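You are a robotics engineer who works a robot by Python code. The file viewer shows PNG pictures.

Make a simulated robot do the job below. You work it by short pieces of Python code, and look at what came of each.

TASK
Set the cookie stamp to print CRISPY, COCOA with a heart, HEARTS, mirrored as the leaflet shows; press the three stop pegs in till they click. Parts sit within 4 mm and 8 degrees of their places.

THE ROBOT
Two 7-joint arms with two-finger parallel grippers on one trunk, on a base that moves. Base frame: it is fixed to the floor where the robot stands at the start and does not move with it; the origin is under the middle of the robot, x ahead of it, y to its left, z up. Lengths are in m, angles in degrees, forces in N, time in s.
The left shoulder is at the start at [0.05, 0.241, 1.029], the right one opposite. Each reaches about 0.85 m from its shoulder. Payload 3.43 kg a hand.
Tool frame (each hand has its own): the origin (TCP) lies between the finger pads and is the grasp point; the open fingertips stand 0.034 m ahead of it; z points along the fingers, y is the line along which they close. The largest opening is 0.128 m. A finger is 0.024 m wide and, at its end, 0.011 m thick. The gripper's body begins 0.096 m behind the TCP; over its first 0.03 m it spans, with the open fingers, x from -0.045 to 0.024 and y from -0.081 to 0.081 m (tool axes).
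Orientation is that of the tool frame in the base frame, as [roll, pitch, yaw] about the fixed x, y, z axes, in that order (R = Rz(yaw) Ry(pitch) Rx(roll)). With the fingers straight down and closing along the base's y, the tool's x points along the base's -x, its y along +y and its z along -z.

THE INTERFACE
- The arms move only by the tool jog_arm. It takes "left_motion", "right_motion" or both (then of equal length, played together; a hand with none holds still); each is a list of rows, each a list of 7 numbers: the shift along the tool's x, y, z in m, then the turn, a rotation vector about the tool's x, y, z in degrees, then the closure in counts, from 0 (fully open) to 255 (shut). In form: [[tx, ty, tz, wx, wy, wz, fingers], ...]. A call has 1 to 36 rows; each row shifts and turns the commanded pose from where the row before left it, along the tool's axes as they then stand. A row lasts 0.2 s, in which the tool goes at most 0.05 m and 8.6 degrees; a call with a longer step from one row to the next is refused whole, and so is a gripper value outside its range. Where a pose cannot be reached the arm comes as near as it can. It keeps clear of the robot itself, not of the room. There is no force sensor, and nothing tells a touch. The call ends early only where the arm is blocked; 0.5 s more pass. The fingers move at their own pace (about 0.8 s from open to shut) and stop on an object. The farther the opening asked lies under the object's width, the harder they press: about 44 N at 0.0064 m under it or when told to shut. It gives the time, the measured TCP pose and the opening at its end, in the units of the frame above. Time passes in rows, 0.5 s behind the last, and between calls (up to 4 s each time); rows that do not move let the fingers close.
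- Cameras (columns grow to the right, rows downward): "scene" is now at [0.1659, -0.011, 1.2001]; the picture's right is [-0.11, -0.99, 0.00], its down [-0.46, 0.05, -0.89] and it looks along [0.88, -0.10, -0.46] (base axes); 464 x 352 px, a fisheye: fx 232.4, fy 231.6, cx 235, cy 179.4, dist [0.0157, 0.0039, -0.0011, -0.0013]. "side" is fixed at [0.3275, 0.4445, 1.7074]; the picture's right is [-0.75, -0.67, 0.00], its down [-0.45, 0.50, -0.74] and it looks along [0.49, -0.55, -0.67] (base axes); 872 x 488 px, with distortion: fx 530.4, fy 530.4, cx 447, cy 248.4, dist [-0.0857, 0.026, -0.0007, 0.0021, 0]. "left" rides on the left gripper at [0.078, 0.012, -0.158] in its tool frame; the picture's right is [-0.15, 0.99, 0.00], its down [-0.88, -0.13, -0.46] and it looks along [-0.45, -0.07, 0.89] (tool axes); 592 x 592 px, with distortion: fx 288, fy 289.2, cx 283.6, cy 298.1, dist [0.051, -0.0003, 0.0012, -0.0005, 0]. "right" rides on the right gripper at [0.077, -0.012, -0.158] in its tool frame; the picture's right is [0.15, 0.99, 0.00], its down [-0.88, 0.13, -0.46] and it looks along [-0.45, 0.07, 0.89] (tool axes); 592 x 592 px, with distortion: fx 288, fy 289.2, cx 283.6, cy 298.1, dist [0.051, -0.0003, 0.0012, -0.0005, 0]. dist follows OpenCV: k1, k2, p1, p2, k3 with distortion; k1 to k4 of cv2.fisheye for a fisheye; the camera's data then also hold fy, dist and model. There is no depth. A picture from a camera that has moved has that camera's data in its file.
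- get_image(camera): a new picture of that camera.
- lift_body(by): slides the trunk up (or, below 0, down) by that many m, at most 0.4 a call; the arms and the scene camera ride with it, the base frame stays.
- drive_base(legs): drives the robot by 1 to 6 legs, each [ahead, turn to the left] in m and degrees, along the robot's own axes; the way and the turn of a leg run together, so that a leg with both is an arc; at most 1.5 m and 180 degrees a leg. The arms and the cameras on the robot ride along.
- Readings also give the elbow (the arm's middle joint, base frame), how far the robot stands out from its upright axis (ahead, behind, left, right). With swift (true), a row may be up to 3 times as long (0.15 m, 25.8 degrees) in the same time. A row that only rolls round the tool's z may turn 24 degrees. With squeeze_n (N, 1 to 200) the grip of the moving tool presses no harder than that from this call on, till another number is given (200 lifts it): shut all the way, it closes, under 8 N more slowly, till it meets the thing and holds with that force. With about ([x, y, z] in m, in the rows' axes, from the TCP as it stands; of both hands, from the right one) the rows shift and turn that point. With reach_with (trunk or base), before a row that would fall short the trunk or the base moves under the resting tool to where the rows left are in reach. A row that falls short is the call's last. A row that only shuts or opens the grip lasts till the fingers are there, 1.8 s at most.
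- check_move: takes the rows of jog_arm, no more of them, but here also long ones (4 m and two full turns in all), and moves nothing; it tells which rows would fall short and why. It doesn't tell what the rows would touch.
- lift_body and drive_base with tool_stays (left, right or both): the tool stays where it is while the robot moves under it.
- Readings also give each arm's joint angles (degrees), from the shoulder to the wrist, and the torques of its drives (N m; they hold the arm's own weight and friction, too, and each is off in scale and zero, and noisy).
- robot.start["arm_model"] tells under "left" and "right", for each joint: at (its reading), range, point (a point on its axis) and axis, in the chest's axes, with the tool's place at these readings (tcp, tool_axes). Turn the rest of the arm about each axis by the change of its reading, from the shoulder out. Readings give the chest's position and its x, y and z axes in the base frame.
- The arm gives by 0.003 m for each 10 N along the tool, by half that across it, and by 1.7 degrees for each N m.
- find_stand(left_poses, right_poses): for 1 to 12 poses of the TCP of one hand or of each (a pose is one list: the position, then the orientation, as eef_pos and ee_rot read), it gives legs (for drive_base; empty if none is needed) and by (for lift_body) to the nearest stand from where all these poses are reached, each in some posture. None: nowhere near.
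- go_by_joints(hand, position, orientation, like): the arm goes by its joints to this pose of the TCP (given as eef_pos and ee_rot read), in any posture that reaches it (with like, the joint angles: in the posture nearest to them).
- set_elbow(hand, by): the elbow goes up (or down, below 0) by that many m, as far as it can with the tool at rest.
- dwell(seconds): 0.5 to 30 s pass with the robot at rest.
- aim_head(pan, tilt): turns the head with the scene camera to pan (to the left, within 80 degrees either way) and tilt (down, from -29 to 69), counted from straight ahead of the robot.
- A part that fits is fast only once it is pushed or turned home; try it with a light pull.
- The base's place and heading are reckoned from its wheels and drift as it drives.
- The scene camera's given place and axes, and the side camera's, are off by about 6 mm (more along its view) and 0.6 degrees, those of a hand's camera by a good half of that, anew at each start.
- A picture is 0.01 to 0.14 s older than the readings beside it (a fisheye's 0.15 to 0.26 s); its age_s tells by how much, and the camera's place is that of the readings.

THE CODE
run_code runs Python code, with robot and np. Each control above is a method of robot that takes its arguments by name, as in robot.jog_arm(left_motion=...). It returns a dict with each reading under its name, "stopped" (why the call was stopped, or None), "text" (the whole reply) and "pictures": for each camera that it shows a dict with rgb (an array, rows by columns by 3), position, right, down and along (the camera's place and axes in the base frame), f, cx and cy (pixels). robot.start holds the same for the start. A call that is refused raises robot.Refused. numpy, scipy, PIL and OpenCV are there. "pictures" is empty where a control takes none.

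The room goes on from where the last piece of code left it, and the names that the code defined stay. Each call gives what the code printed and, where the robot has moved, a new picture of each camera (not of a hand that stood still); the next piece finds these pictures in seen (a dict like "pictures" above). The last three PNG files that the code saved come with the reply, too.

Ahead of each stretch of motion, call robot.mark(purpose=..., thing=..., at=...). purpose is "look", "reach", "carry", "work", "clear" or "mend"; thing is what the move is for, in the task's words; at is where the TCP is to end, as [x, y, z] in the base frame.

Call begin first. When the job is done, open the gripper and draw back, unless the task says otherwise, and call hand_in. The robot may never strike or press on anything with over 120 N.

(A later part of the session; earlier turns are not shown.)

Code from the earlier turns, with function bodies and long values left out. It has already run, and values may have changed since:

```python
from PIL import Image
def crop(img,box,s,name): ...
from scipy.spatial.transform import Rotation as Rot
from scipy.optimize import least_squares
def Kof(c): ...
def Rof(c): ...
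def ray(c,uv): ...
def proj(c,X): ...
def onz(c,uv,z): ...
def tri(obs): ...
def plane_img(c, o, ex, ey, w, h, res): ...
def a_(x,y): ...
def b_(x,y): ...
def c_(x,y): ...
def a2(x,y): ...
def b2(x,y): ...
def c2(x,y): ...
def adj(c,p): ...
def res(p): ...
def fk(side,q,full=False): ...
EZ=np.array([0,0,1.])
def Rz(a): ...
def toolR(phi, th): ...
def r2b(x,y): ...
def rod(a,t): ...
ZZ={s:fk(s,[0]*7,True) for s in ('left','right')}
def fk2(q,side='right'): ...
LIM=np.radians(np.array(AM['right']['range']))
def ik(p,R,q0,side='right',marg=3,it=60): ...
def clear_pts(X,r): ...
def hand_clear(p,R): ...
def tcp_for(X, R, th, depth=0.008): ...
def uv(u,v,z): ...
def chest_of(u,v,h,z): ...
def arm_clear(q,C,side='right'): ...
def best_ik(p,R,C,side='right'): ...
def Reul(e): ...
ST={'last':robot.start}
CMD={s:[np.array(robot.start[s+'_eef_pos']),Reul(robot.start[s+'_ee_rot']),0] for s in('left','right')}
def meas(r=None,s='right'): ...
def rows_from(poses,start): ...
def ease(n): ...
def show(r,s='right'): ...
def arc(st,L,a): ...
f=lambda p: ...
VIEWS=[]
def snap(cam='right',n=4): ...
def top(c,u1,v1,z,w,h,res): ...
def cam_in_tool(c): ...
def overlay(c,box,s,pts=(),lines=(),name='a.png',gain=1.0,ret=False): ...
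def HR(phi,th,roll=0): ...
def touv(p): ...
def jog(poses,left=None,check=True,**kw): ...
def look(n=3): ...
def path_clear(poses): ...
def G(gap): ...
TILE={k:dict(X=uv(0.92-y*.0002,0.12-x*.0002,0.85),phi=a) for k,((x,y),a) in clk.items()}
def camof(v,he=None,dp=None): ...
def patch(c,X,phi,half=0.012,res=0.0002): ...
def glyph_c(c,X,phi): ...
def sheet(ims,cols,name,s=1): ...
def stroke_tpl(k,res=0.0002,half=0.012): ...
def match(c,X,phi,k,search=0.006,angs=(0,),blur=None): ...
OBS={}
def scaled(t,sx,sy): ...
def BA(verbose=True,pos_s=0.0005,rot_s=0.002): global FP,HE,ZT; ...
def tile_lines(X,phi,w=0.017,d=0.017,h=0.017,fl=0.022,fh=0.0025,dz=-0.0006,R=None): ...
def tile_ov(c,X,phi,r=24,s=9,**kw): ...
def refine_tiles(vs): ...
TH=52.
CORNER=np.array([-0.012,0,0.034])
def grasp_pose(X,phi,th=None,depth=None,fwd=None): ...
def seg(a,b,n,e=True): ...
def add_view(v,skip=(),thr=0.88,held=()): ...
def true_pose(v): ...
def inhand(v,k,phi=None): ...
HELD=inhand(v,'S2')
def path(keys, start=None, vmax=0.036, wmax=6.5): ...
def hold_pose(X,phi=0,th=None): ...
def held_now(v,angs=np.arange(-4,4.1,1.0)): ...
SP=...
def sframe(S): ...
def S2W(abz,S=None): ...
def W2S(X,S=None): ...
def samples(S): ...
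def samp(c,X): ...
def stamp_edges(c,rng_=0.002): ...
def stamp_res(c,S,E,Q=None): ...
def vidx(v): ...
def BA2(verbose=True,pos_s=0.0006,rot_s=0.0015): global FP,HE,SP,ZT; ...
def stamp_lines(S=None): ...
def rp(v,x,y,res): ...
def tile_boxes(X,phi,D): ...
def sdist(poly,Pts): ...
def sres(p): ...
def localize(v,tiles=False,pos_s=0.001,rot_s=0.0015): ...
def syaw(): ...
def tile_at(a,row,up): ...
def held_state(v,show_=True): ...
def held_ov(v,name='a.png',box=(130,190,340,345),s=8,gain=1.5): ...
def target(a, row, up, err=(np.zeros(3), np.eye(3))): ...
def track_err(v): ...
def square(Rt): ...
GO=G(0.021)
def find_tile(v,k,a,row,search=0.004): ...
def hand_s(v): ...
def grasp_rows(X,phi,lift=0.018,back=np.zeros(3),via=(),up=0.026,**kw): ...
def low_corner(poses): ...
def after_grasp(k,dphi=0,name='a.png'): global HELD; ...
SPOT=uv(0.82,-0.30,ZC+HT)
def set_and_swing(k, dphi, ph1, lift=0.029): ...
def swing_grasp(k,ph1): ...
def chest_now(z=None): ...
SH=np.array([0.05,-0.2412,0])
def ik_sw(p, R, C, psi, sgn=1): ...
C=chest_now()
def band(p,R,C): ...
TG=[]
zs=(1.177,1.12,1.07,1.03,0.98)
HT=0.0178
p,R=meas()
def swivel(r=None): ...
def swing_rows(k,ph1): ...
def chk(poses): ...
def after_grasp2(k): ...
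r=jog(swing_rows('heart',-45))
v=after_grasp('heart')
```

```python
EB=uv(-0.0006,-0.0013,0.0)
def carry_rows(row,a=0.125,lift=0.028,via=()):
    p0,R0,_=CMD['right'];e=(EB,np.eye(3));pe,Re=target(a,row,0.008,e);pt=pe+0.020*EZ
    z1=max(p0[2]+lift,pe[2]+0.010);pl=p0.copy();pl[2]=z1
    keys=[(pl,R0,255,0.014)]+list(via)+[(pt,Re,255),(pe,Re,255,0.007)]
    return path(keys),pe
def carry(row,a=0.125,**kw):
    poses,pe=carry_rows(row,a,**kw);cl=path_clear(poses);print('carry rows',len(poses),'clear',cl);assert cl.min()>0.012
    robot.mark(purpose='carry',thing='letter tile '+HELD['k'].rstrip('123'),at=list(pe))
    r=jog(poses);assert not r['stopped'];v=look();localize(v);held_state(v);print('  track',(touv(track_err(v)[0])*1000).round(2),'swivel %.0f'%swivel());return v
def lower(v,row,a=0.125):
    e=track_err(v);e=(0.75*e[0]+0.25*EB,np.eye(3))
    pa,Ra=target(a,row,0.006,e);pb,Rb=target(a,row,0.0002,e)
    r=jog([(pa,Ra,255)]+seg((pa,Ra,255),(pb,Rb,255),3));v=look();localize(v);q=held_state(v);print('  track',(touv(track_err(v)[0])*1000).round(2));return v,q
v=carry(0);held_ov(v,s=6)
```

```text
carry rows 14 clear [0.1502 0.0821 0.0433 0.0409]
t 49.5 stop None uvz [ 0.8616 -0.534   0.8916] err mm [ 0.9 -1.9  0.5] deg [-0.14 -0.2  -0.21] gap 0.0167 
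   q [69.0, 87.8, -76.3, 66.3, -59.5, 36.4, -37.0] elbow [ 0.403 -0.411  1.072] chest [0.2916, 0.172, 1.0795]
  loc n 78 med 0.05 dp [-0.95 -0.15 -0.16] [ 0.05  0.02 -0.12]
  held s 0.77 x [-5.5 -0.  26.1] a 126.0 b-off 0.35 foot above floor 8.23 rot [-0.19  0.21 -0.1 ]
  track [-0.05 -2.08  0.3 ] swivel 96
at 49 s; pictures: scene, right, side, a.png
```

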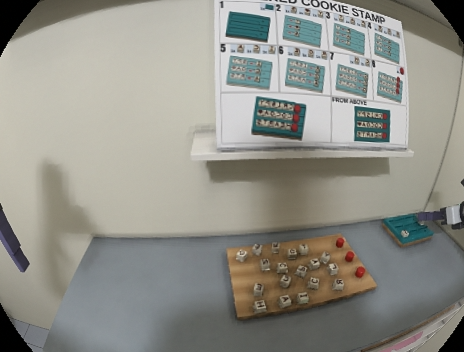

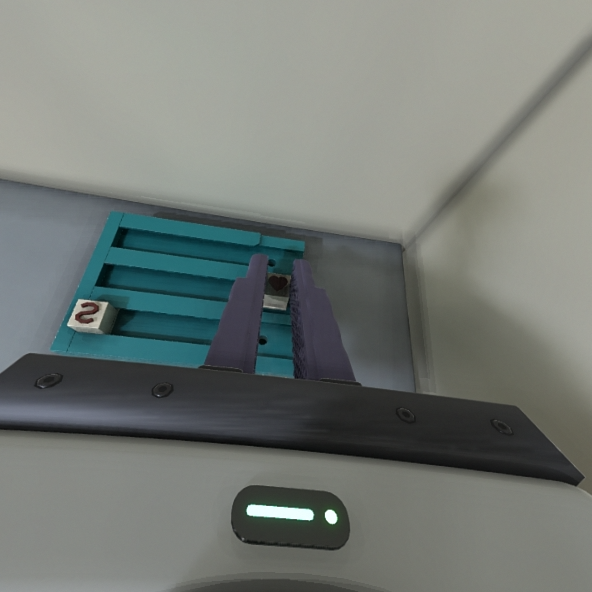

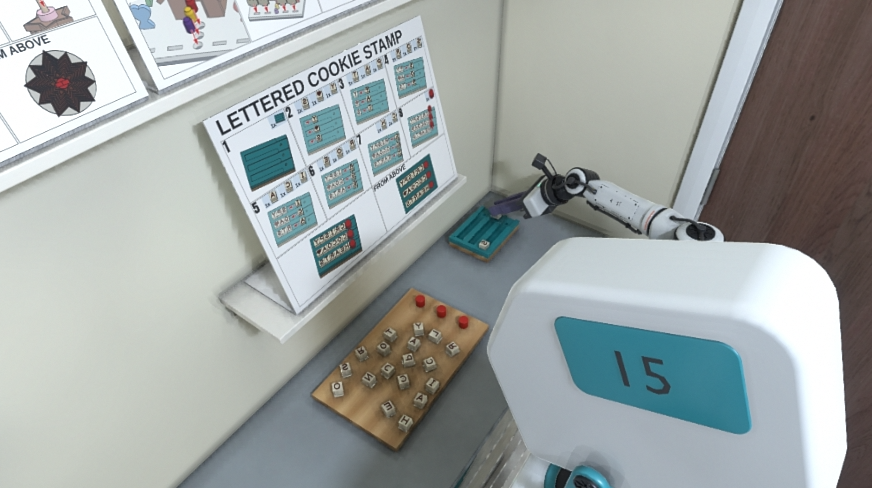

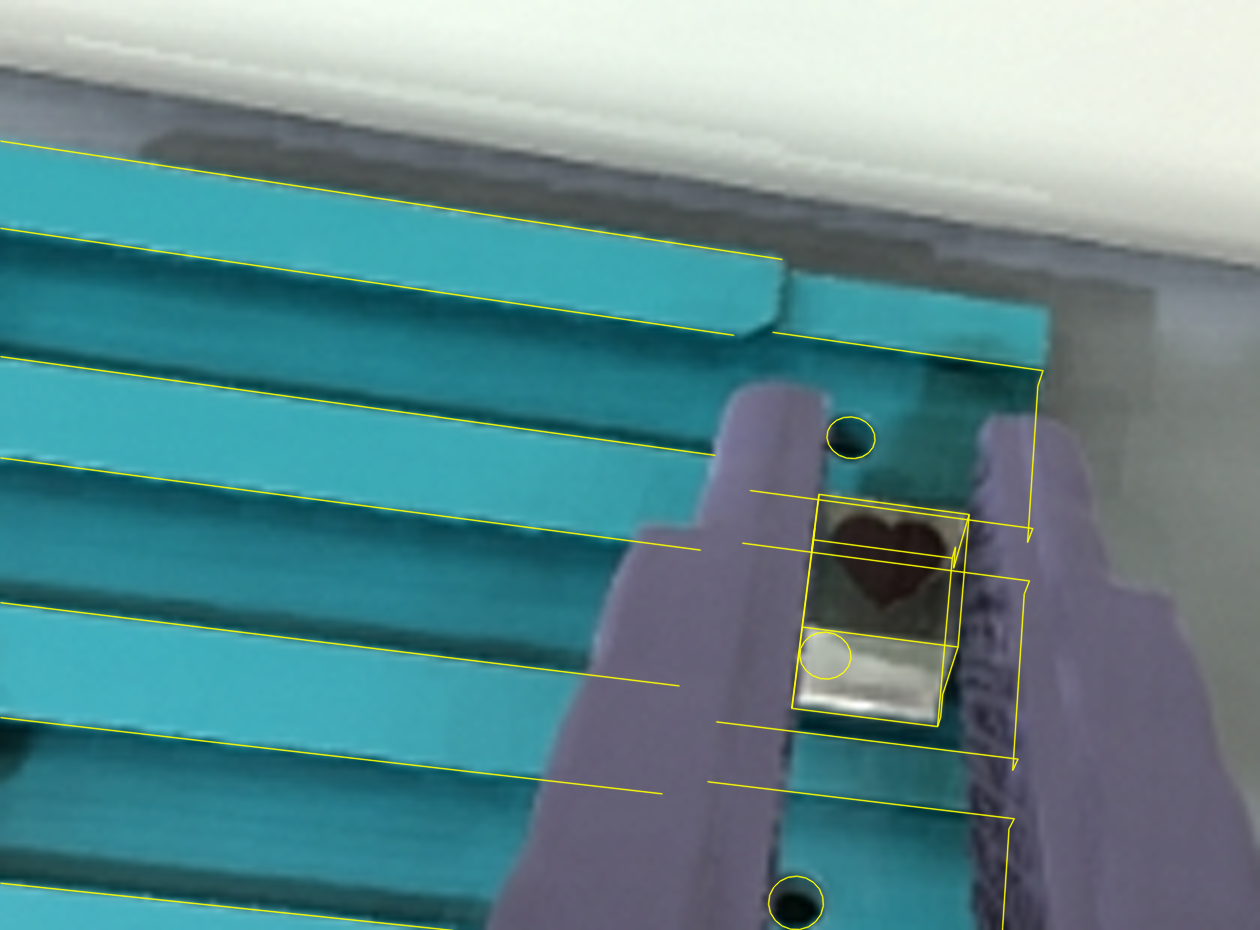

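```python
EB=uv(-0.0003,-0.0018,0.0002)
ROWS={-1:['S2'],0:[],1:[]};TF=0.0125
def hand_target(a,row,up,e):
    R=HR(syaw(),TH);return S2W([a,row*SP['p']+0.0012,-SP['df']+up])-R@CORNER-e,R
def report(v,rows=None):
    out={}
    for row in(rows or ROWS):
        s_=''
        for j,k in enumerate(ROWS[row]):
            a0=POS.get(k,0.009+0.018*j);s,X,ph=match(camof(v),tile_at(a0,row,0),syaw(),k,0.005,(-3,0,3));q=W2S(X)
            if s>0.72: out[k]=q[0];POS[k]=q[0];s_+=' %s %.1f/%+.1f'%(k,q[0]*1000,(q[1]-row*SP['p'])*1000)
            else: s_+=' %s ?'%k
        print('  row',row,s_)
    return out
POS={'S2':0.009}
def sweep(v,row,slack=0.0):
    k=HELD['k'];j=len(ROWS[row]);e=0.5*track_err(v)[0]+0.5*EB;p0,R0,_=CMD['right']
    a_end=0.0073 if j==0 else 0.018*j+0.0106+TF+slack
    pe,Re=hand_target(a_end,row,0.009 if j==0 else 0.0075,e)
    robot.mark(purpose='work',thing='letter tile %s, slid along its channel'%k.rstrip('123'),at=list(pe))
    d=np.linalg.norm(pe-p0);n=max(3,int(np.ceil(d/0.0125))+1)
    r=jog([(p0,R0,GO)]+seg((p0,R0,GO),(pe,Re,GO),n));assert not r['stopped']
    ROWS[row].append(k);POS[k]=a_end+0.0016
    if j>0: POS[ROWS[row][j-1]]=0.009+0.018*(j-1)
    v=look();localize(v);hand_s(v);report(v,[row]);return v
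v,q=lower(v,0)
assert q[2]+SP['df']-HT<0.0015
v=sweep(v,0)
```

```text
t 50.4 stop None uvz [ 0.8595 -0.5321  0.8876] err mm [-0.8 -0.9  4.5] deg [-0.11  0.1  -0.14] gap 0.0167 
   q [68.0, 88.2, -76.8, 67.1, -58.1, 34.9, -37.8] elbow [ 0.401 -0.414  1.073] chest [0.2912, 0.1724, 1.0796]
  loc n 77 med 0.06 dp [-0.53  0.13 -1.33] [ 0.05  0.06 -0.15]
  held s 0.77 x [-5.5 -0.  26.1] a 123.8 b-off -1.20 foot above floor 3.13 rot [-0.12 -0.04 -0.15]
  track [-1.35 -0.73  3.19]
Traceback (most recent call last):
  File "code39", line 28, in <module>
    assert q[2]+SP['df']-HT<0.0015
           ^^^^^^^^^^^^^^^^^^^^^^^
AssertionError
at 50 s; pictures: scene, right, side
```

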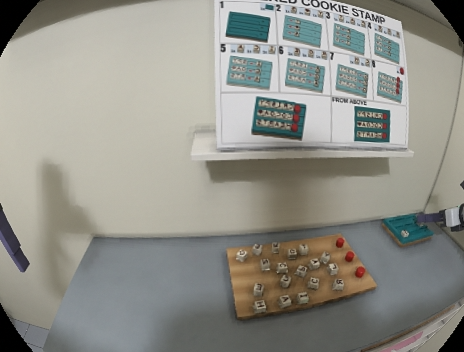

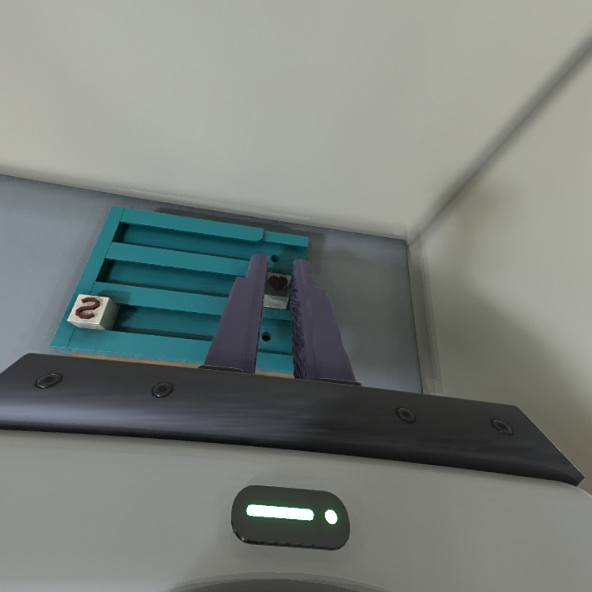

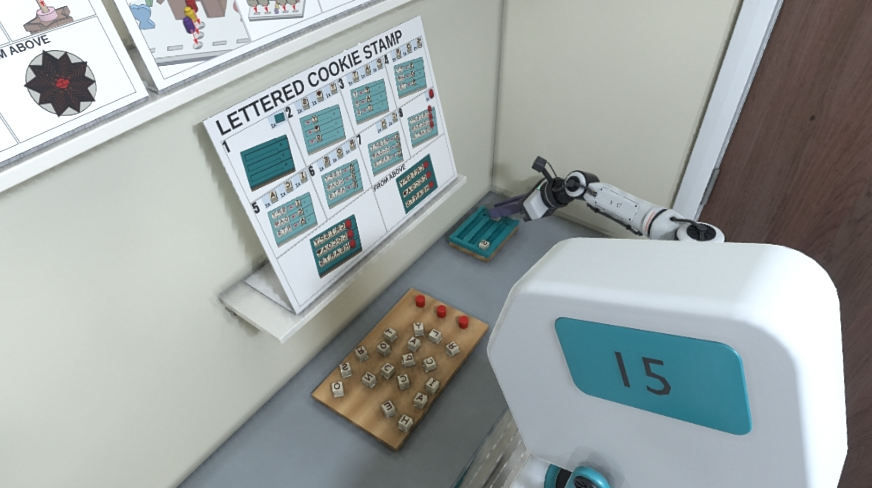

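```python
o,M=sframe(SP);aS,bS=M[0],M[1]
p0,R0,_=CMD['right'];robot.mark(purpose='mend',thing='heart tile, into its bay',at=list(p0+0.001*bS))
r=jog([(p0+0.0006*bS+0.0018*EZ,R0,255),(p0+0.0013*bS+0.0016*EZ,R0,255),(p0+0.0011*bS,R0,255)]);v=look();localize(v);q=held_state(v);print('  track',(touv(track_err(v)[0])*1000).round(2));held_ov(v,s=6)
```

```text
t 51.2 stop None uvz [ 0.8599 -0.5323  0.8876] err mm [-1.5 -1.   4.5] deg [-0.07 -0.1  -0.02] gap 0.0167 
   q [68.1, 88.0, -76.7, 66.8, -58.2, 35.2, -37.7] elbow [ 0.401 -0.411  1.072] chest [0.2911, 0.1724, 1.0796]
  loc n 78 med 0.06 dp [-0.7   0.07 -1.26] [ 0.04  0.01 -0.1 ]
  held s 0.78 x [-5.5 -0.  26.1] a 124.0 b-off -1.02 foot above floor 3.16 rot [-0.02  0.11 -0.14]
  track [-2.23 -0.95  3.27]
at 51 s; pictures: scene, side, a.png
```

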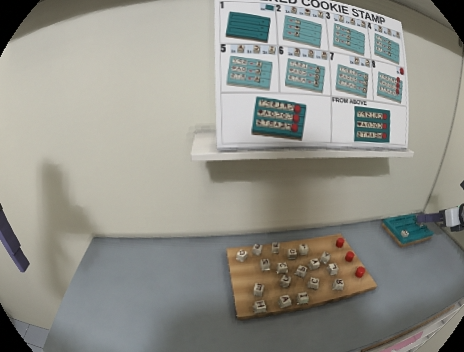

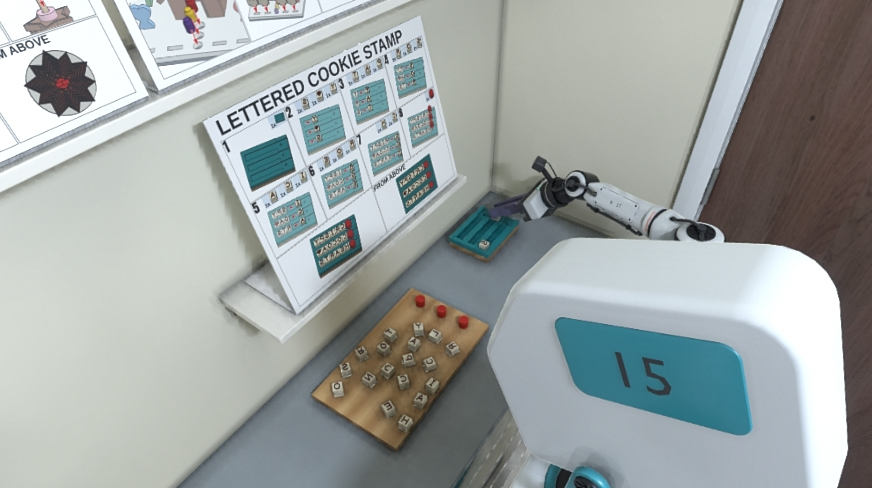

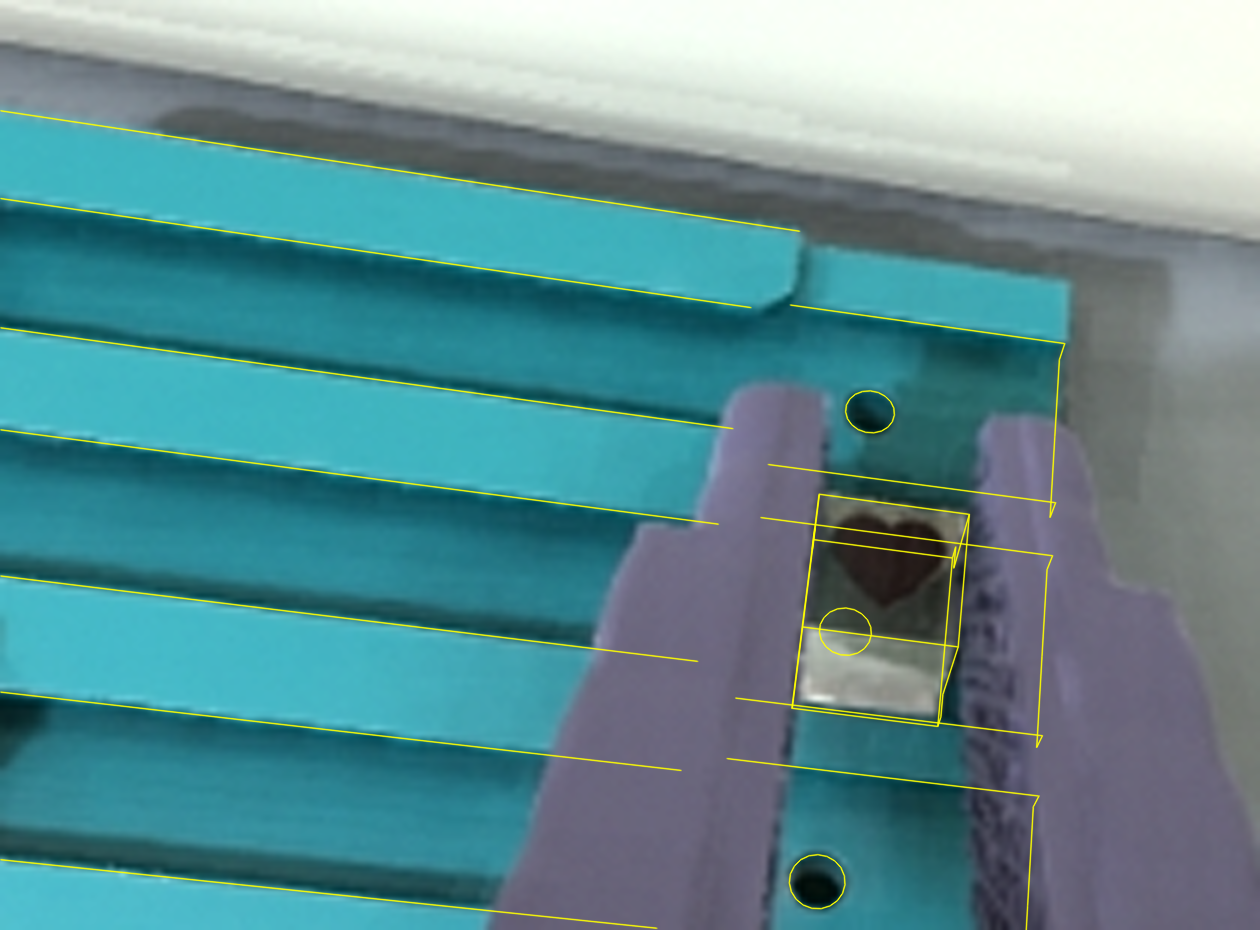

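```python
vg=[w for w in VIEWS if abs(touv(w['tool'][0])[1]+0.3127)<0.001][0];ig=vidx(vg)
# localize the regrip view on the board's tiles, then compare with the set-down view
c=camof(vg);got=[]
for k in('Y','L','T','O2','A1','R2','P','C3'):
    s,X,a=match(c,TILE[k]['X'],TILE[k]['phi'],k,0.003);got.append((k,round(float(s),2),(touv(X-TILE[k]['X'])*1000).round(1)))
print(got)
ca=camof(VIEWS[ig-1]);Xa=match(ca,TILE['heart']['X'],45,'heart',0.004)[1];Xb=match(c,TILE['heart']['X'],45,'heart',0.005)[1]
fw=Rz(6.9+45)[:,0]
for dz in(0,-0.002,-0.003,-0.004,-0.005):
    A=onz(ca,proj(ca,Xa),Xa[2]+dz)[0];B=onz(c,proj(c,Xb),Xa[2]+dz)[0];print(dz,'mismatch along the fingers mm',round((A-B)@fw*1000,2))
# the board's lower corner in the regrip view
crop(vg['rgb'],(60,150,320,320),6,'a.png')
```

```text
[('Y', 0.88, array([-0.2, -1. ,  0. ])), ('L', 0.86, array([-0.1, -1.2,  0. ])), ('T', 0.87, array([-0.5, -1.3,  0. ])), ('O2', 0.81, array([-0.4, -1.2,  0. ])), ('A1', 0.89, array([-0.6, -1.3,  0. ])), ('R2', 0.81, array([-0.1, -1.4,  0. ])), ('P', 0.86, array([-0.4, -1.8,  0. ])), ('C3', 0.84, array([ 0. , -1.4,  0. ]))]
0 mismatch along the fingers mm 2.75
-0.002 mismatch along the fingers mm 1.61
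-0.003 mismatch along the fingers mm 1.04
-0.004 mismatch along the fingers mm 0.46
-0.005 mismatch along the fingers mm -0.11
at 51 s; pictures: a.png
```

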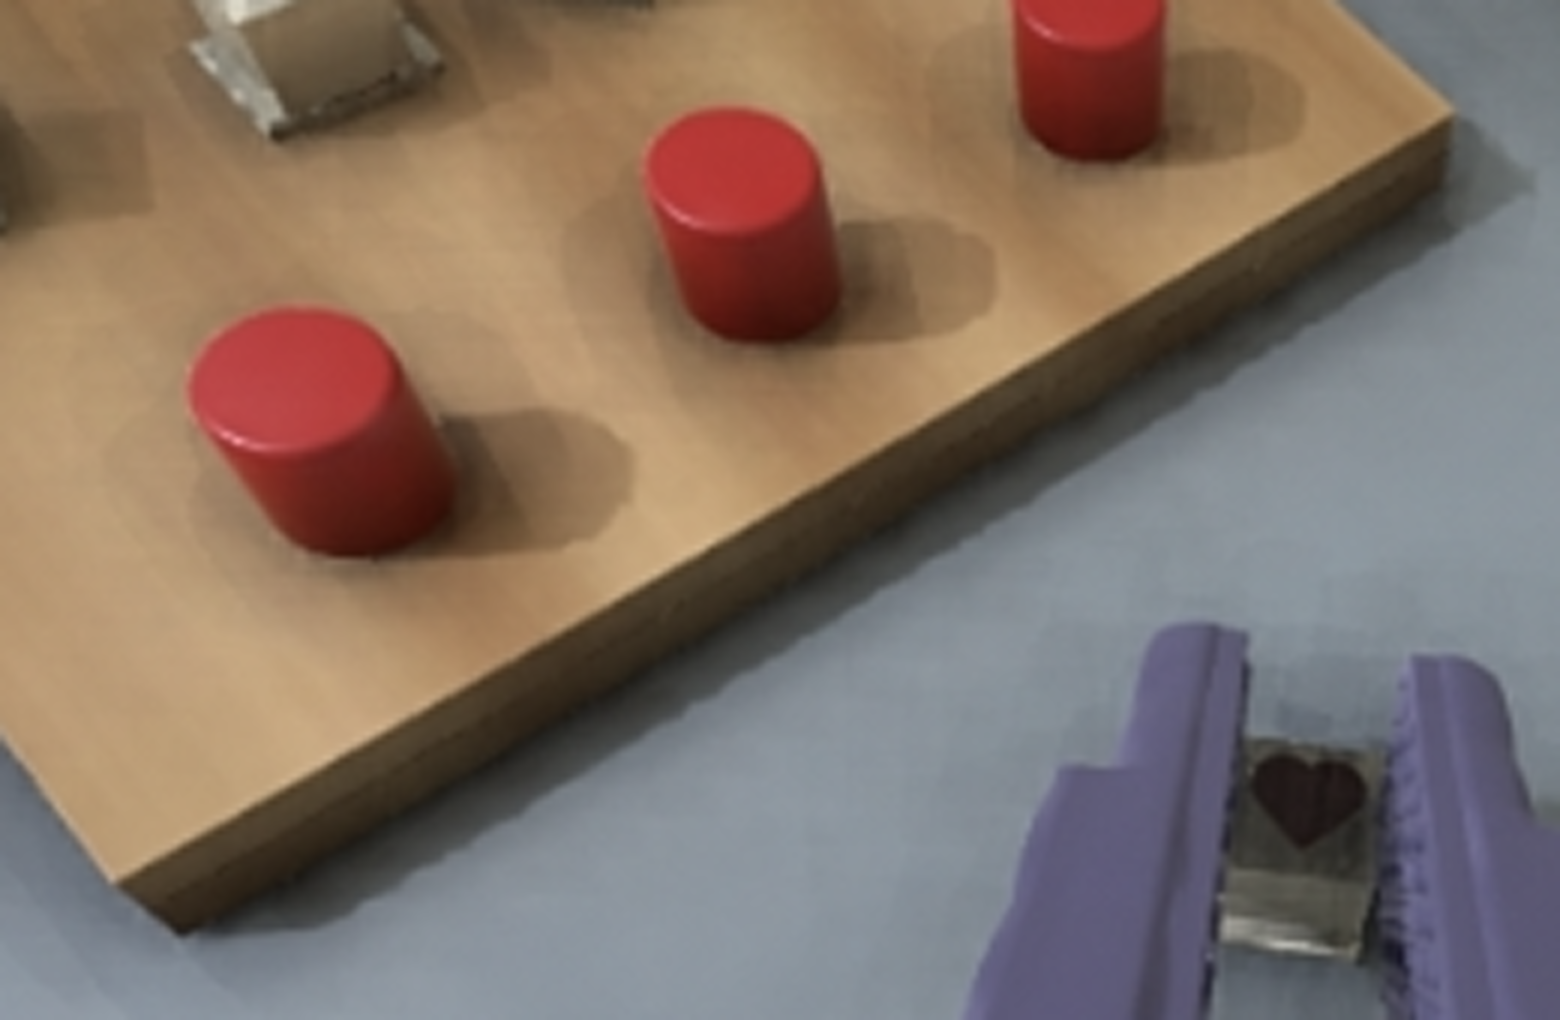

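```python
ZC=0.821;SPOT=uv(0.82,-0.30,ZC+HT)
for key in [k for k in OBS if k[0]==ig]: OBS.pop(key)
def sweep(v,row,slack=0.0,e=None):
    k=HELD['k'];j=len(ROWS[row]);p0,R0,_=CMD['right']
    if e is None: e=0.5*track_err(v)[0]+0.5*EB
    a_end=0.0073 if j==0 else 0.018*j+0.0106+TF+slack
    pe,Re=hand_target(a_end,row,0.009 if j==0 else 0.0078,e)
    robot.mark(purpose='work',thing='letter tile %s, slid along its channel'%k.rstrip('123'),at=list(pe))
    d=np.linalg.norm(pe-p0);n=max(3,int(np.ceil(d/0.0125))+1)
    ps=p0.copy();ps[2]=max(p0[2],true_pose(v)[0][2]-e[2])
    r=jog(([(ps,R0,255)] if ps[2]-p0[2]>0.001 else [])+[(ps,R0,GO)]+seg((ps,R0,GO),(pe,Re,GO),n));assert not r['stopped']
    ROWS[row].append(k);POS[k]=a_end+0.0016
    if j>0: POS[ROWS[row][j-1]]=0.009+0.018*(j-1)
    v=look();localize(v);hand_s(v);report(v,[row]);return v
v=sweep(v,0,e=uv(-0.0003,-0.0012,0.0002))
```

```text
t 54.6 stop None uvz [ 0.8578 -0.4158  0.8843] err mm [-0.4 -1.4  0.2] deg [-0.12  0.   -0.14] gap 0.0213 
   q [64.8, 93.2, -75.1, 95.3, -94.8, 27.9, 6.3] elbow [ 0.377 -0.416  1.081] chest [0.2916, 0.172, 1.0795]
  loc n 81 med 0.08 dp [-0.23  0.3   0.25] [ 0.03  0.01 -0.41]
  finger corner a 7.4 b 0.9 above floor 9.2 track [-0.6  -1.1   0.41]
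  row 0  heart 9.0/-0.4
at 55 s; pictures: scene, right, side
```

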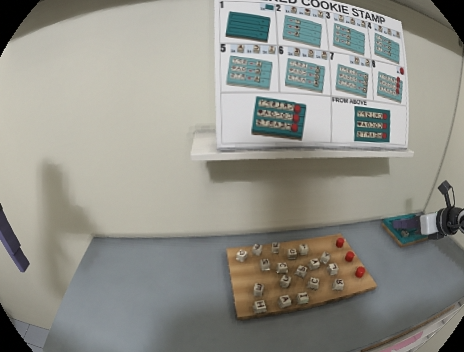

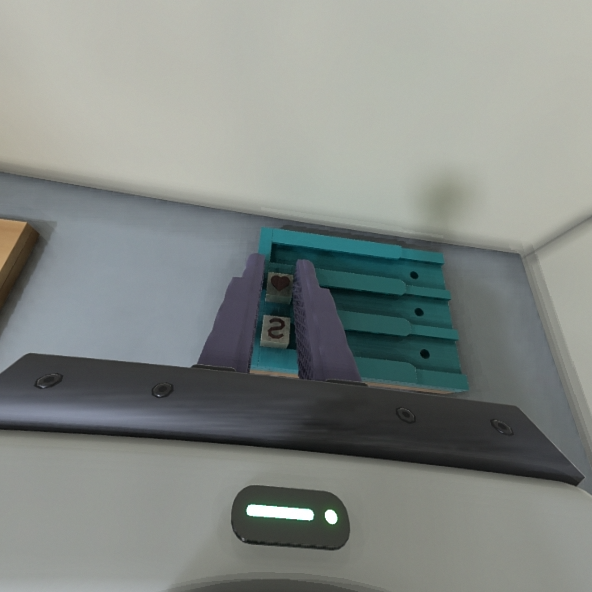

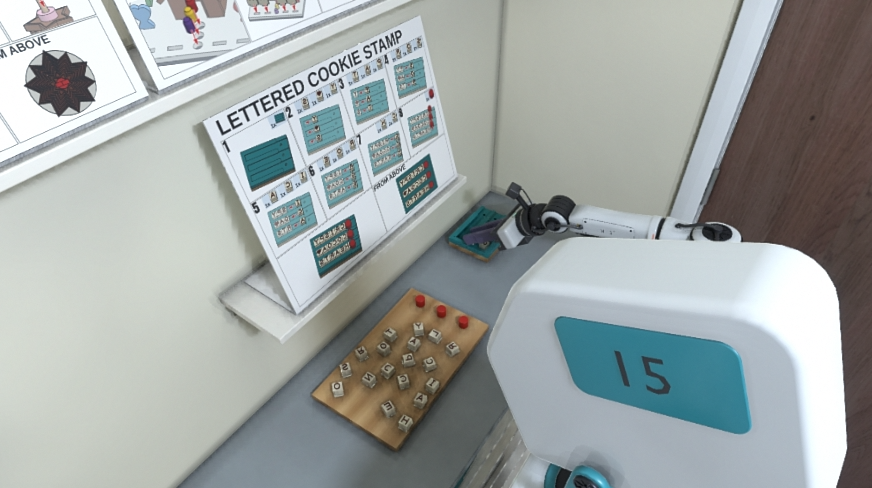

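```python
EB=uv(-0.0004,-0.0013,0.0002)
def fetch(k,dphi=0,go=True,**kw):
    t=TILE[k];kw.setdefault('back',0.001*aS)
    poses,pg=grasp_rows(t['X']-EB*[0.5,0.5,0],t['phi']-dphi,**kw);cl=path_clear(poses);msg=chk(poses);print('fetch',k,'rows',len(poses),'clear',cl,msg)
    if not go: return poses
    assert cl.min()>0.010 and 'every row' in msg
    robot.mark(purpose='reach',thing='letter tile '+k.rstrip('123'),at=list(pg))
    r=jog(poses,check=False);assert not r['stopped'];print('  swivel %.0f'%swivel());v=after_grasp(k,dphi);assert 0.0155<r['right_finger_gap']<0.019;return v
v=fetch('Y')
```

```text
fetch Y rows 15 clear [0.1443 0.0414 0.1607 0.0462] every row is in reach
t 59.0 stop None uvz [ 0.8108 -0.1158  0.8749] err mm [-0.6  1.6  1.4] deg [-0.23 -0.2   0.1 ] gap 0.0171 
   q [91.9, 37.4, -103.8, 118.9, -135.7, 111.1, 125.4] elbow [ 0.627 -0.27   1.083] chest [0.2916, 0.1721, 1.0794]
  swivel 98
  landmarks 2 dp [ 0.93 -1.37 -0.07] held Y s 0.82 [-5.2  0.1 27.6] yaw off 0.7
at 59 s; pictures: scene, right, side, a.png
```

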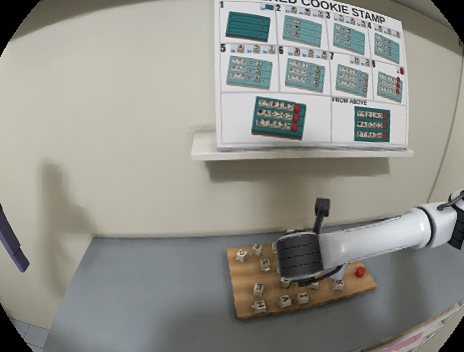

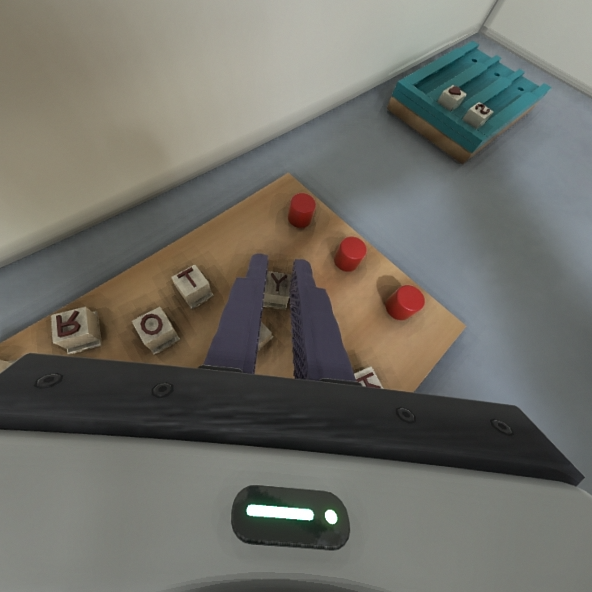

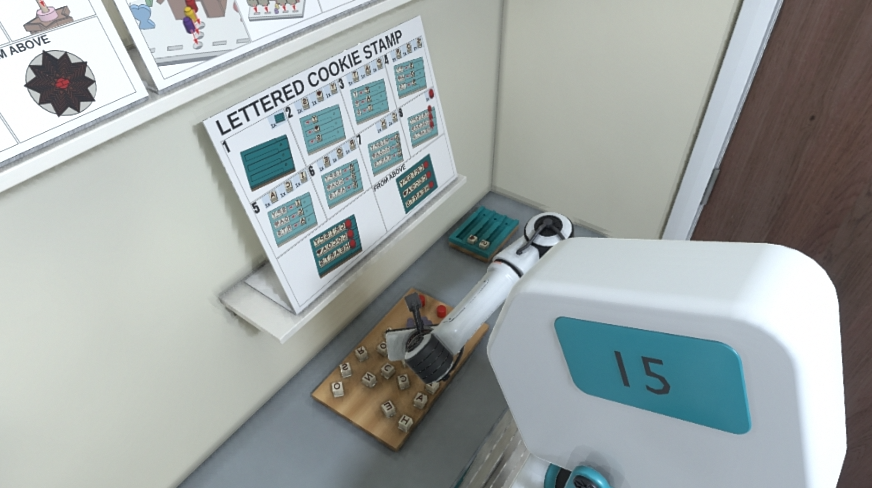

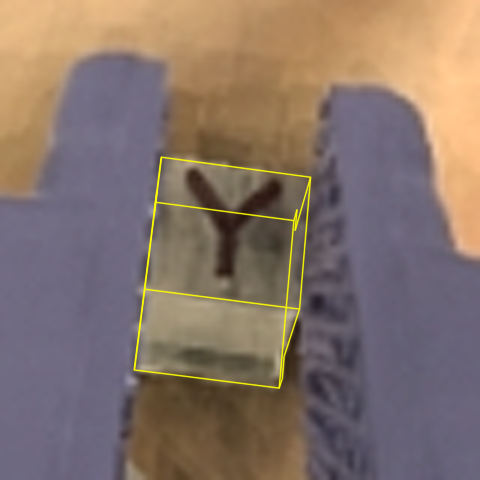

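```python
def lower(v,row,a=0.125):
    e=track_err(v);e=(0.75*e[0]+0.25*EB,np.eye(3))
    pa,Ra=target(a,row,0.006,e);pb,Rb=target(a,row,0.0002,e);d=0.0002*bS
    r=jog([(pa+d,Ra,255)]+seg((pa+d,Ra,255),(pb+d,Rb,255),3));v=look();localize(v);q=held_state(v);print('  track',(touv(track_err(v)[0])*1000).round(2));return v,q
def place(row,a=0.125,slack=0.0,**kw):
    global v
    v=carry(row,a,**kw);report(v)
    v,q=lower(v,row,a)
    if q[2]+SP['df']-HT>0.0016: held_ov(v,s=6);raise RuntimeError('not down')
    v=sweep(v,row,slack)
place(1)
```

```text
carry rows 18 clear [0.131  0.0255 0.044  0.053 ]
t 63.0 stop None uvz [ 0.8928 -0.5328  0.892 ] err mm [ 0.4 -1.4  0.3] deg [-0.15 -0.21  0.04] gap 0.017 
   q [98.1, 81.1, -109.0, 58.9, -52.8, 35.8, -39.7] elbow [ 0.437 -0.404  1.08 ] chest [0.2916, 0.172, 1.0794]
  loc n 45 med 0.04 dp [-1.34 -0.41  0.48] [ 0.05  0.02 -0.25]
  held s 0.77 x [-5.6  0.2 27.1] a 125.6 b-off -1.29 foot above floor 8.49 rot [-0.01  0.23 -0.4 ]
  track [-0.97 -1.79  0.77] swivel 100
  row -1  S2 ?
  row 0  heart 9.3/+0.0
  row 1 
t 64.2 stop None uvz [ 0.8914 -0.5324  0.8836] err mm [-2.2 -1.4  0.1] deg [-0.15 -0.21  0.04] gap 0.017 
   q [96.5, 80.8, -108.9, 58.8, -51.2, 34.5, -40.9] elbow [ 0.441 -0.403  1.082] chest [0.2915, 0.1722, 1.0794]
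  loc n 47 med 0.05 dp [1.2  0.75 1.15] [ 0.05  0.02 -0.26]
  held s 0.82 x [-5.6  0.1 27.1] a 124.1 b-off -0.06 foot above floor 0.76 rot [-0.01  0.22 -0.4 ]
  track [-1.05 -0.66  1.25]
t 67.2 stop None uvz [ 0.8903 -0.4155  0.883 ] err mm [-1.3 -1.3 -0.6] deg [-0.17  0.2  -0.02] gap 0.0214 
   q [100.3, 86.8, -110.2, 88.8, -93.6, 28.1, 5.3] elbow [ 0.409 -0.41   1.08 ] chest [0.2916, 0.172, 1.0794]
  loc n 52 med 0.07 dp [0.55 0.52 0.2 ] [ 0.04  0.   -0.25]
  finger corner a 7.2 b 34.4 above floor 7.9 track [-0.72 -0.76 -0.41]
  row 1  Y 8.9/+0.0
at 67 s; pictures: scene, right, side
```

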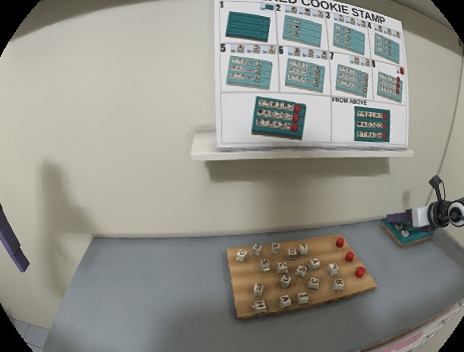

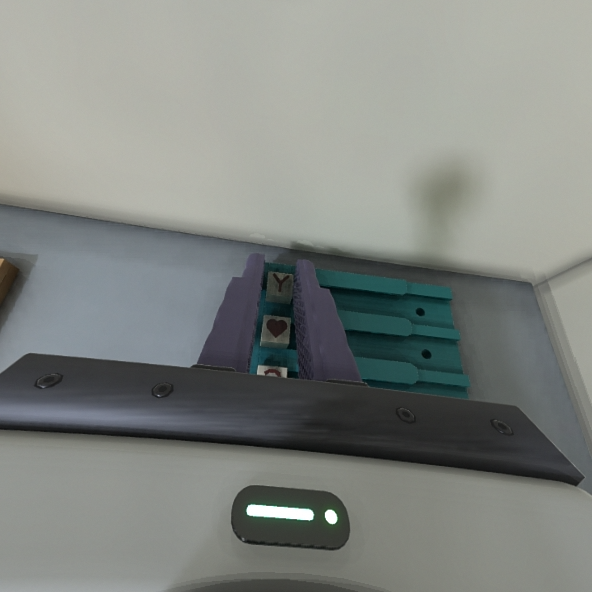

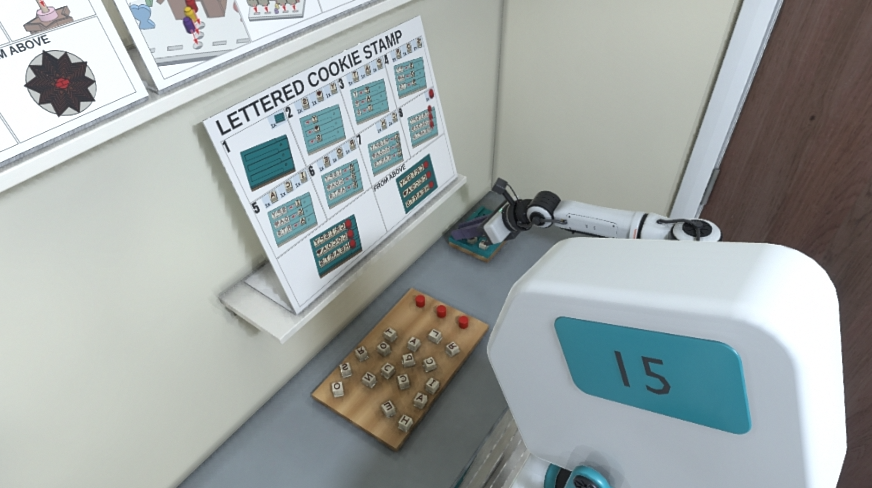

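```python
cen=S2W([0.07,0,0]);SP['yaw']+=np.radians(0.2);d=touv(cen-S2W([0.07,0,0]));SP['u']+=d[0];SP['v']+=d[1]
o,M=sframe(SP);aS,bS=M[0],M[1]
def after_grasp(k,dphi=0,name='a.png'):
    global HELD
    v=look();v['tool']=(0.35*v['tool'][0]+0.65*(CMD['right'][0]+EB*[0.5,0.5,1]),v['tool'][1]);got=add_view(v,skip=[k],thr=0.8);i=vidx(v);t=TILE[k]
    if len(got)>=2:
        L=np.array([TILE[j]['X'] for j in got]);U=np.array([OBS[(i,j)] for j in got])
        f=lambda dp:np.r_[((proj(camof(v,dp=dp),L)-U)/0.2).ravel(),dp/np.r_[[0.0008]*3,[0.0015]*3]]
        v['dp']=least_squares(f,np.zeros(6),loss='soft_l1',x_scale=0.001).x
        worst=np.abs(proj(camof(v),L)-U).max()
    else: worst=0
    HELD=inhand(v,k);Rt=HELD['R']@Rz(-dphi);HELD['Ru']=square(Rt)@Rz(dphi);dy=np.degrees(Rot.from_matrix(HELD['Ru'].T@HELD['R']).magnitude());HELD['R']=HELD['Ru']
    t.setdefault('X0',t['X']);t['gone']=True
    print('  landmarks',len(got),'worst %.2f px'%worst,'dp',(touv(v.get('dp',np.zeros(6))[:3])*1000).round(2),'held',k,'s %.2f'%HELD['s'],(HELD['x']*1000).round(1),'yaw off %.1f'%dy)
    p,R=true_pose(v);im=overlay(camof(v),(240,245,320,325),4,lines=tile_lines(p+R@HELD['x'],0,w=0.018,d=0.0175,fl=0.023,fh=0.003,h=0.0168,dz=-0.0008,R=R@HELD['R']),gain=1.6,ret=True)
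    Image.fromarray(im).save(name);return v
v=fetch('T');assert HELD['s']>0.7
place(-1,slack=0.0015)
overlay(camof(v),(190,190,400,345),6,name='b.png',gain=1.5)
```

```text
fetch T rows 16 clear [0.1323 0.0176 0.1609 0.0462] every row is in reach
t 71.8 stop None uvz [ 0.8449 -0.0845  0.8732] err mm [-0.6 -1.1 -0.4] deg [ 0.12 -0.1   0.06] gap 0.0172 
   q [95.3, 56.5, -109.3, 128.4, -151.1, 71.0, 92.7] elbow [ 0.556 -0.349  1.092] chest [0.2917, 0.1724, 1.0806]
  swivel 100
  landmarks 4 worst 0.04 px dp [0.04 0.44 0.14] held T s 0.89 [-4.4  0.2 26.9] yaw off 0.1
carry rows 19 clear [0.1776 0.0455 0.0426 0.053 ]
t 76.1 stop None uvz [ 0.8257 -0.5325  0.8911] err mm [-0.7 -0.1  0.5] deg [-0.21 -0.1   0.16] gap 0.0172 
   q [102.7, 94.7, -109.2, 73.2, -61.2, 36.8, -36.1] elbow [ 0.366 -0.415  1.07 ] chest [0.2937, 0.1731, 1.0776]
  loc n 73 med 0.06 dp [-0.76 -1.31 -0.63] [ 0.09  0.08 -0.26]
  held s 0.88 x [-4.5  0.2 26.8] a 125.3 b-off -1.37 foot above floor 7.63 rot [ 0.1   0.17 -0.53]
  track [-1.51 -1.41 -0.11] swivel 95
  row -1  S2 9.4/+0.2
  row 0  heart 9.5/+0.2
  row 1  Y 9.2/+0.1
t 77.3 stop None uvz [ 0.8265 -0.5343  0.8831] err mm [-1.2 -2.   0.1] deg [-0.11  0.1   0.16] gap 0.0172 
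   q [101.9, 94.3, -110.1, 73.0, -59.5, 35.5, -37.4] elbow [ 0.369 -0.415  1.071] chest [0.2938, 0.1731, 1.0776]
  loc n 77 med 0.06 dp [ 0.22  0.8  -0.22] [0.04 0.09 0.  ]
  held s 0.89 x [-4.5  0.2 26.8] a 124.8 b-off 0.49 foot above floor 0.10 rot [ 0.11 -0.02 -0.19]
  track [-0.97 -1.23 -0.14]
t 79.5 stop None uvz [ 0.826  -0.4509  0.8834] err mm [ 0.2 -0.7  0.3] deg [-0.01 -0.3   0.16] gap 0.0212 
   q [102.4, 99.0, -109.3, 93.6, -85.8, 31.5, -8.3] elbow [ 0.346 -0.413  1.064] chest [0.2937, 0.1731, 1.0781]
  loc n 85 med 0.07 dp [ 0.01 -0.47 -0.21] [ 0.06 -0.1  -0.12]
  finger corner a 42.6 b -31.0 above floor 7.8 track [ 0.25 -1.22  0.08]
  row -1  S2 ? T 44.1/+0.6
at 79 s; pictures: scene, right, side, a.png, b.png
```

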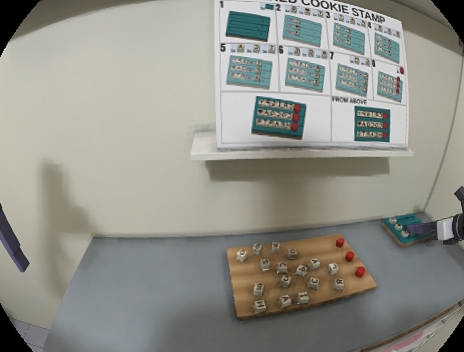

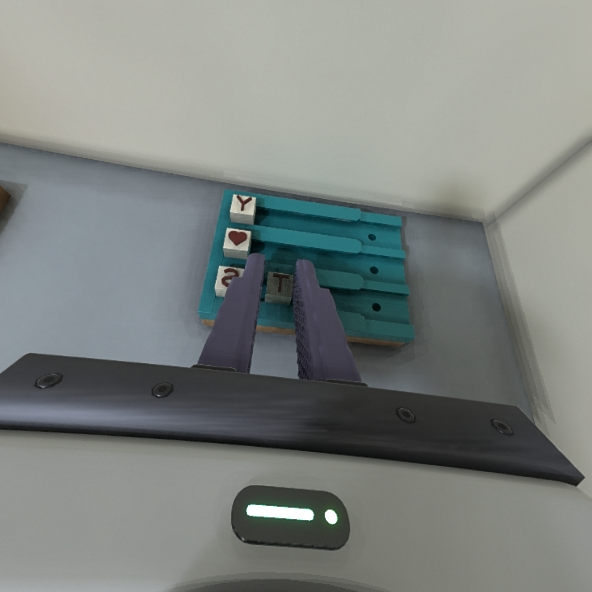

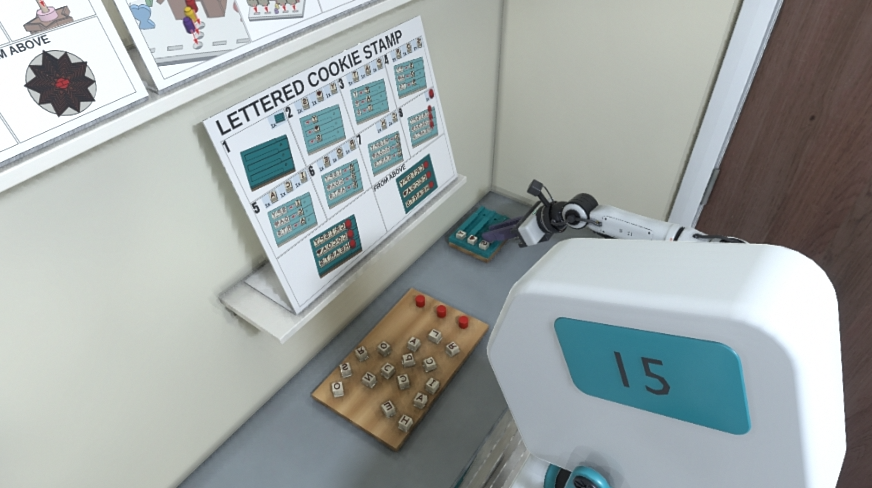

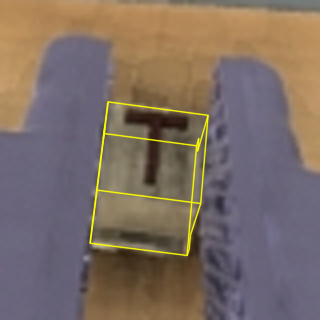

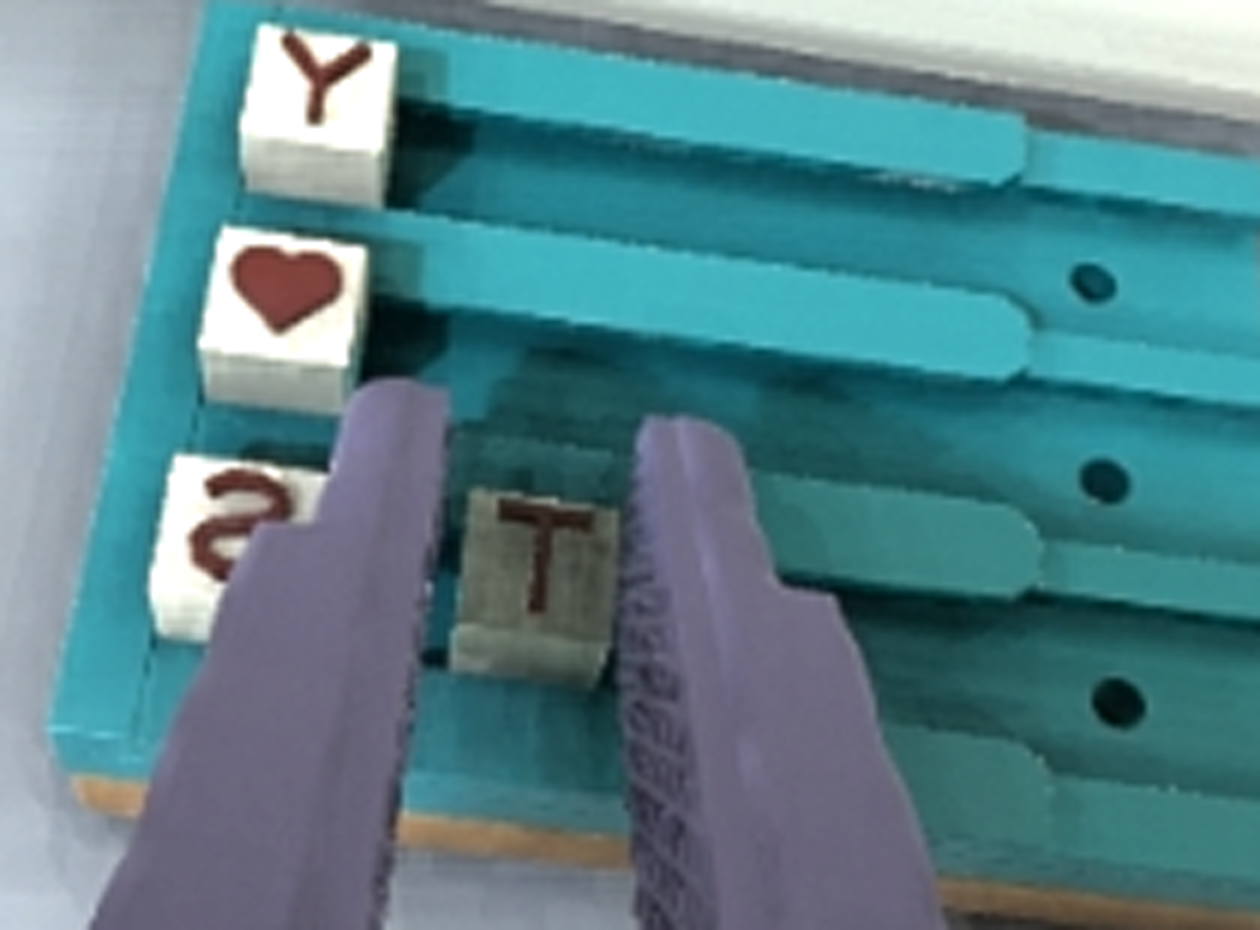

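```python
for k in('A1','A2'): fetch(k,go=False)
C=chest_now()
for k in('A1','A2'):
    for th in(20,30,40,46,52,58):
        p,R=grasp_pose(TILE[k]['X'],TILE[k]['phi'],th=th);print(k,th,band(p,R,C),hand_clear(p+0.026*EZ,R))
```

```text
fetch A1 rows 20 clear [0.0871 0.0077 0.1244 0.0461] every row is in reach
fetch A2 rows 20 clear [0.1845 0.0812 0.1244 0.0462] every row is in reach
A1 20 666666666rrrrrr3333 [ 0.0814 -0.0275  0.5146  0.1284]
A1 30 6666666666rrrrr3333 [ 0.0833 -0.0238  0.554   0.114 ]
A1 40 66666666666rrrr3333 [ 0.0852 -0.0176  0.5929  0.0965]
A1 46 666666666666...3333 [ 0.0863 -0.0061  0.6154  0.0847]
A1 52 666666666666...3333 [0.0873 0.0057 0.6341 0.0721]
A1 58 6666666666666..3333 [0.0882 0.0169 0.6449 0.0589]
A2 20 666666666.......333 [0.1728 0.0609 0.612  0.1284]
A2 30 6666666666.......33 [0.1768 0.0705 0.6511 0.1141]
A2 40 666666666667.....33 [0.1806 0.0824 0.6895 0.0966]
A2 46 6666666666667....22 [0.1827 0.0871 0.7118 0.0848]
A2 52 66666666666667..222 [0.1847 0.0925 0.7233 0.0722]
A2 58 66666666666667..222 [0.1865 0.099  0.7339 0.0589]
at 79 s; pictures: scene, side
```

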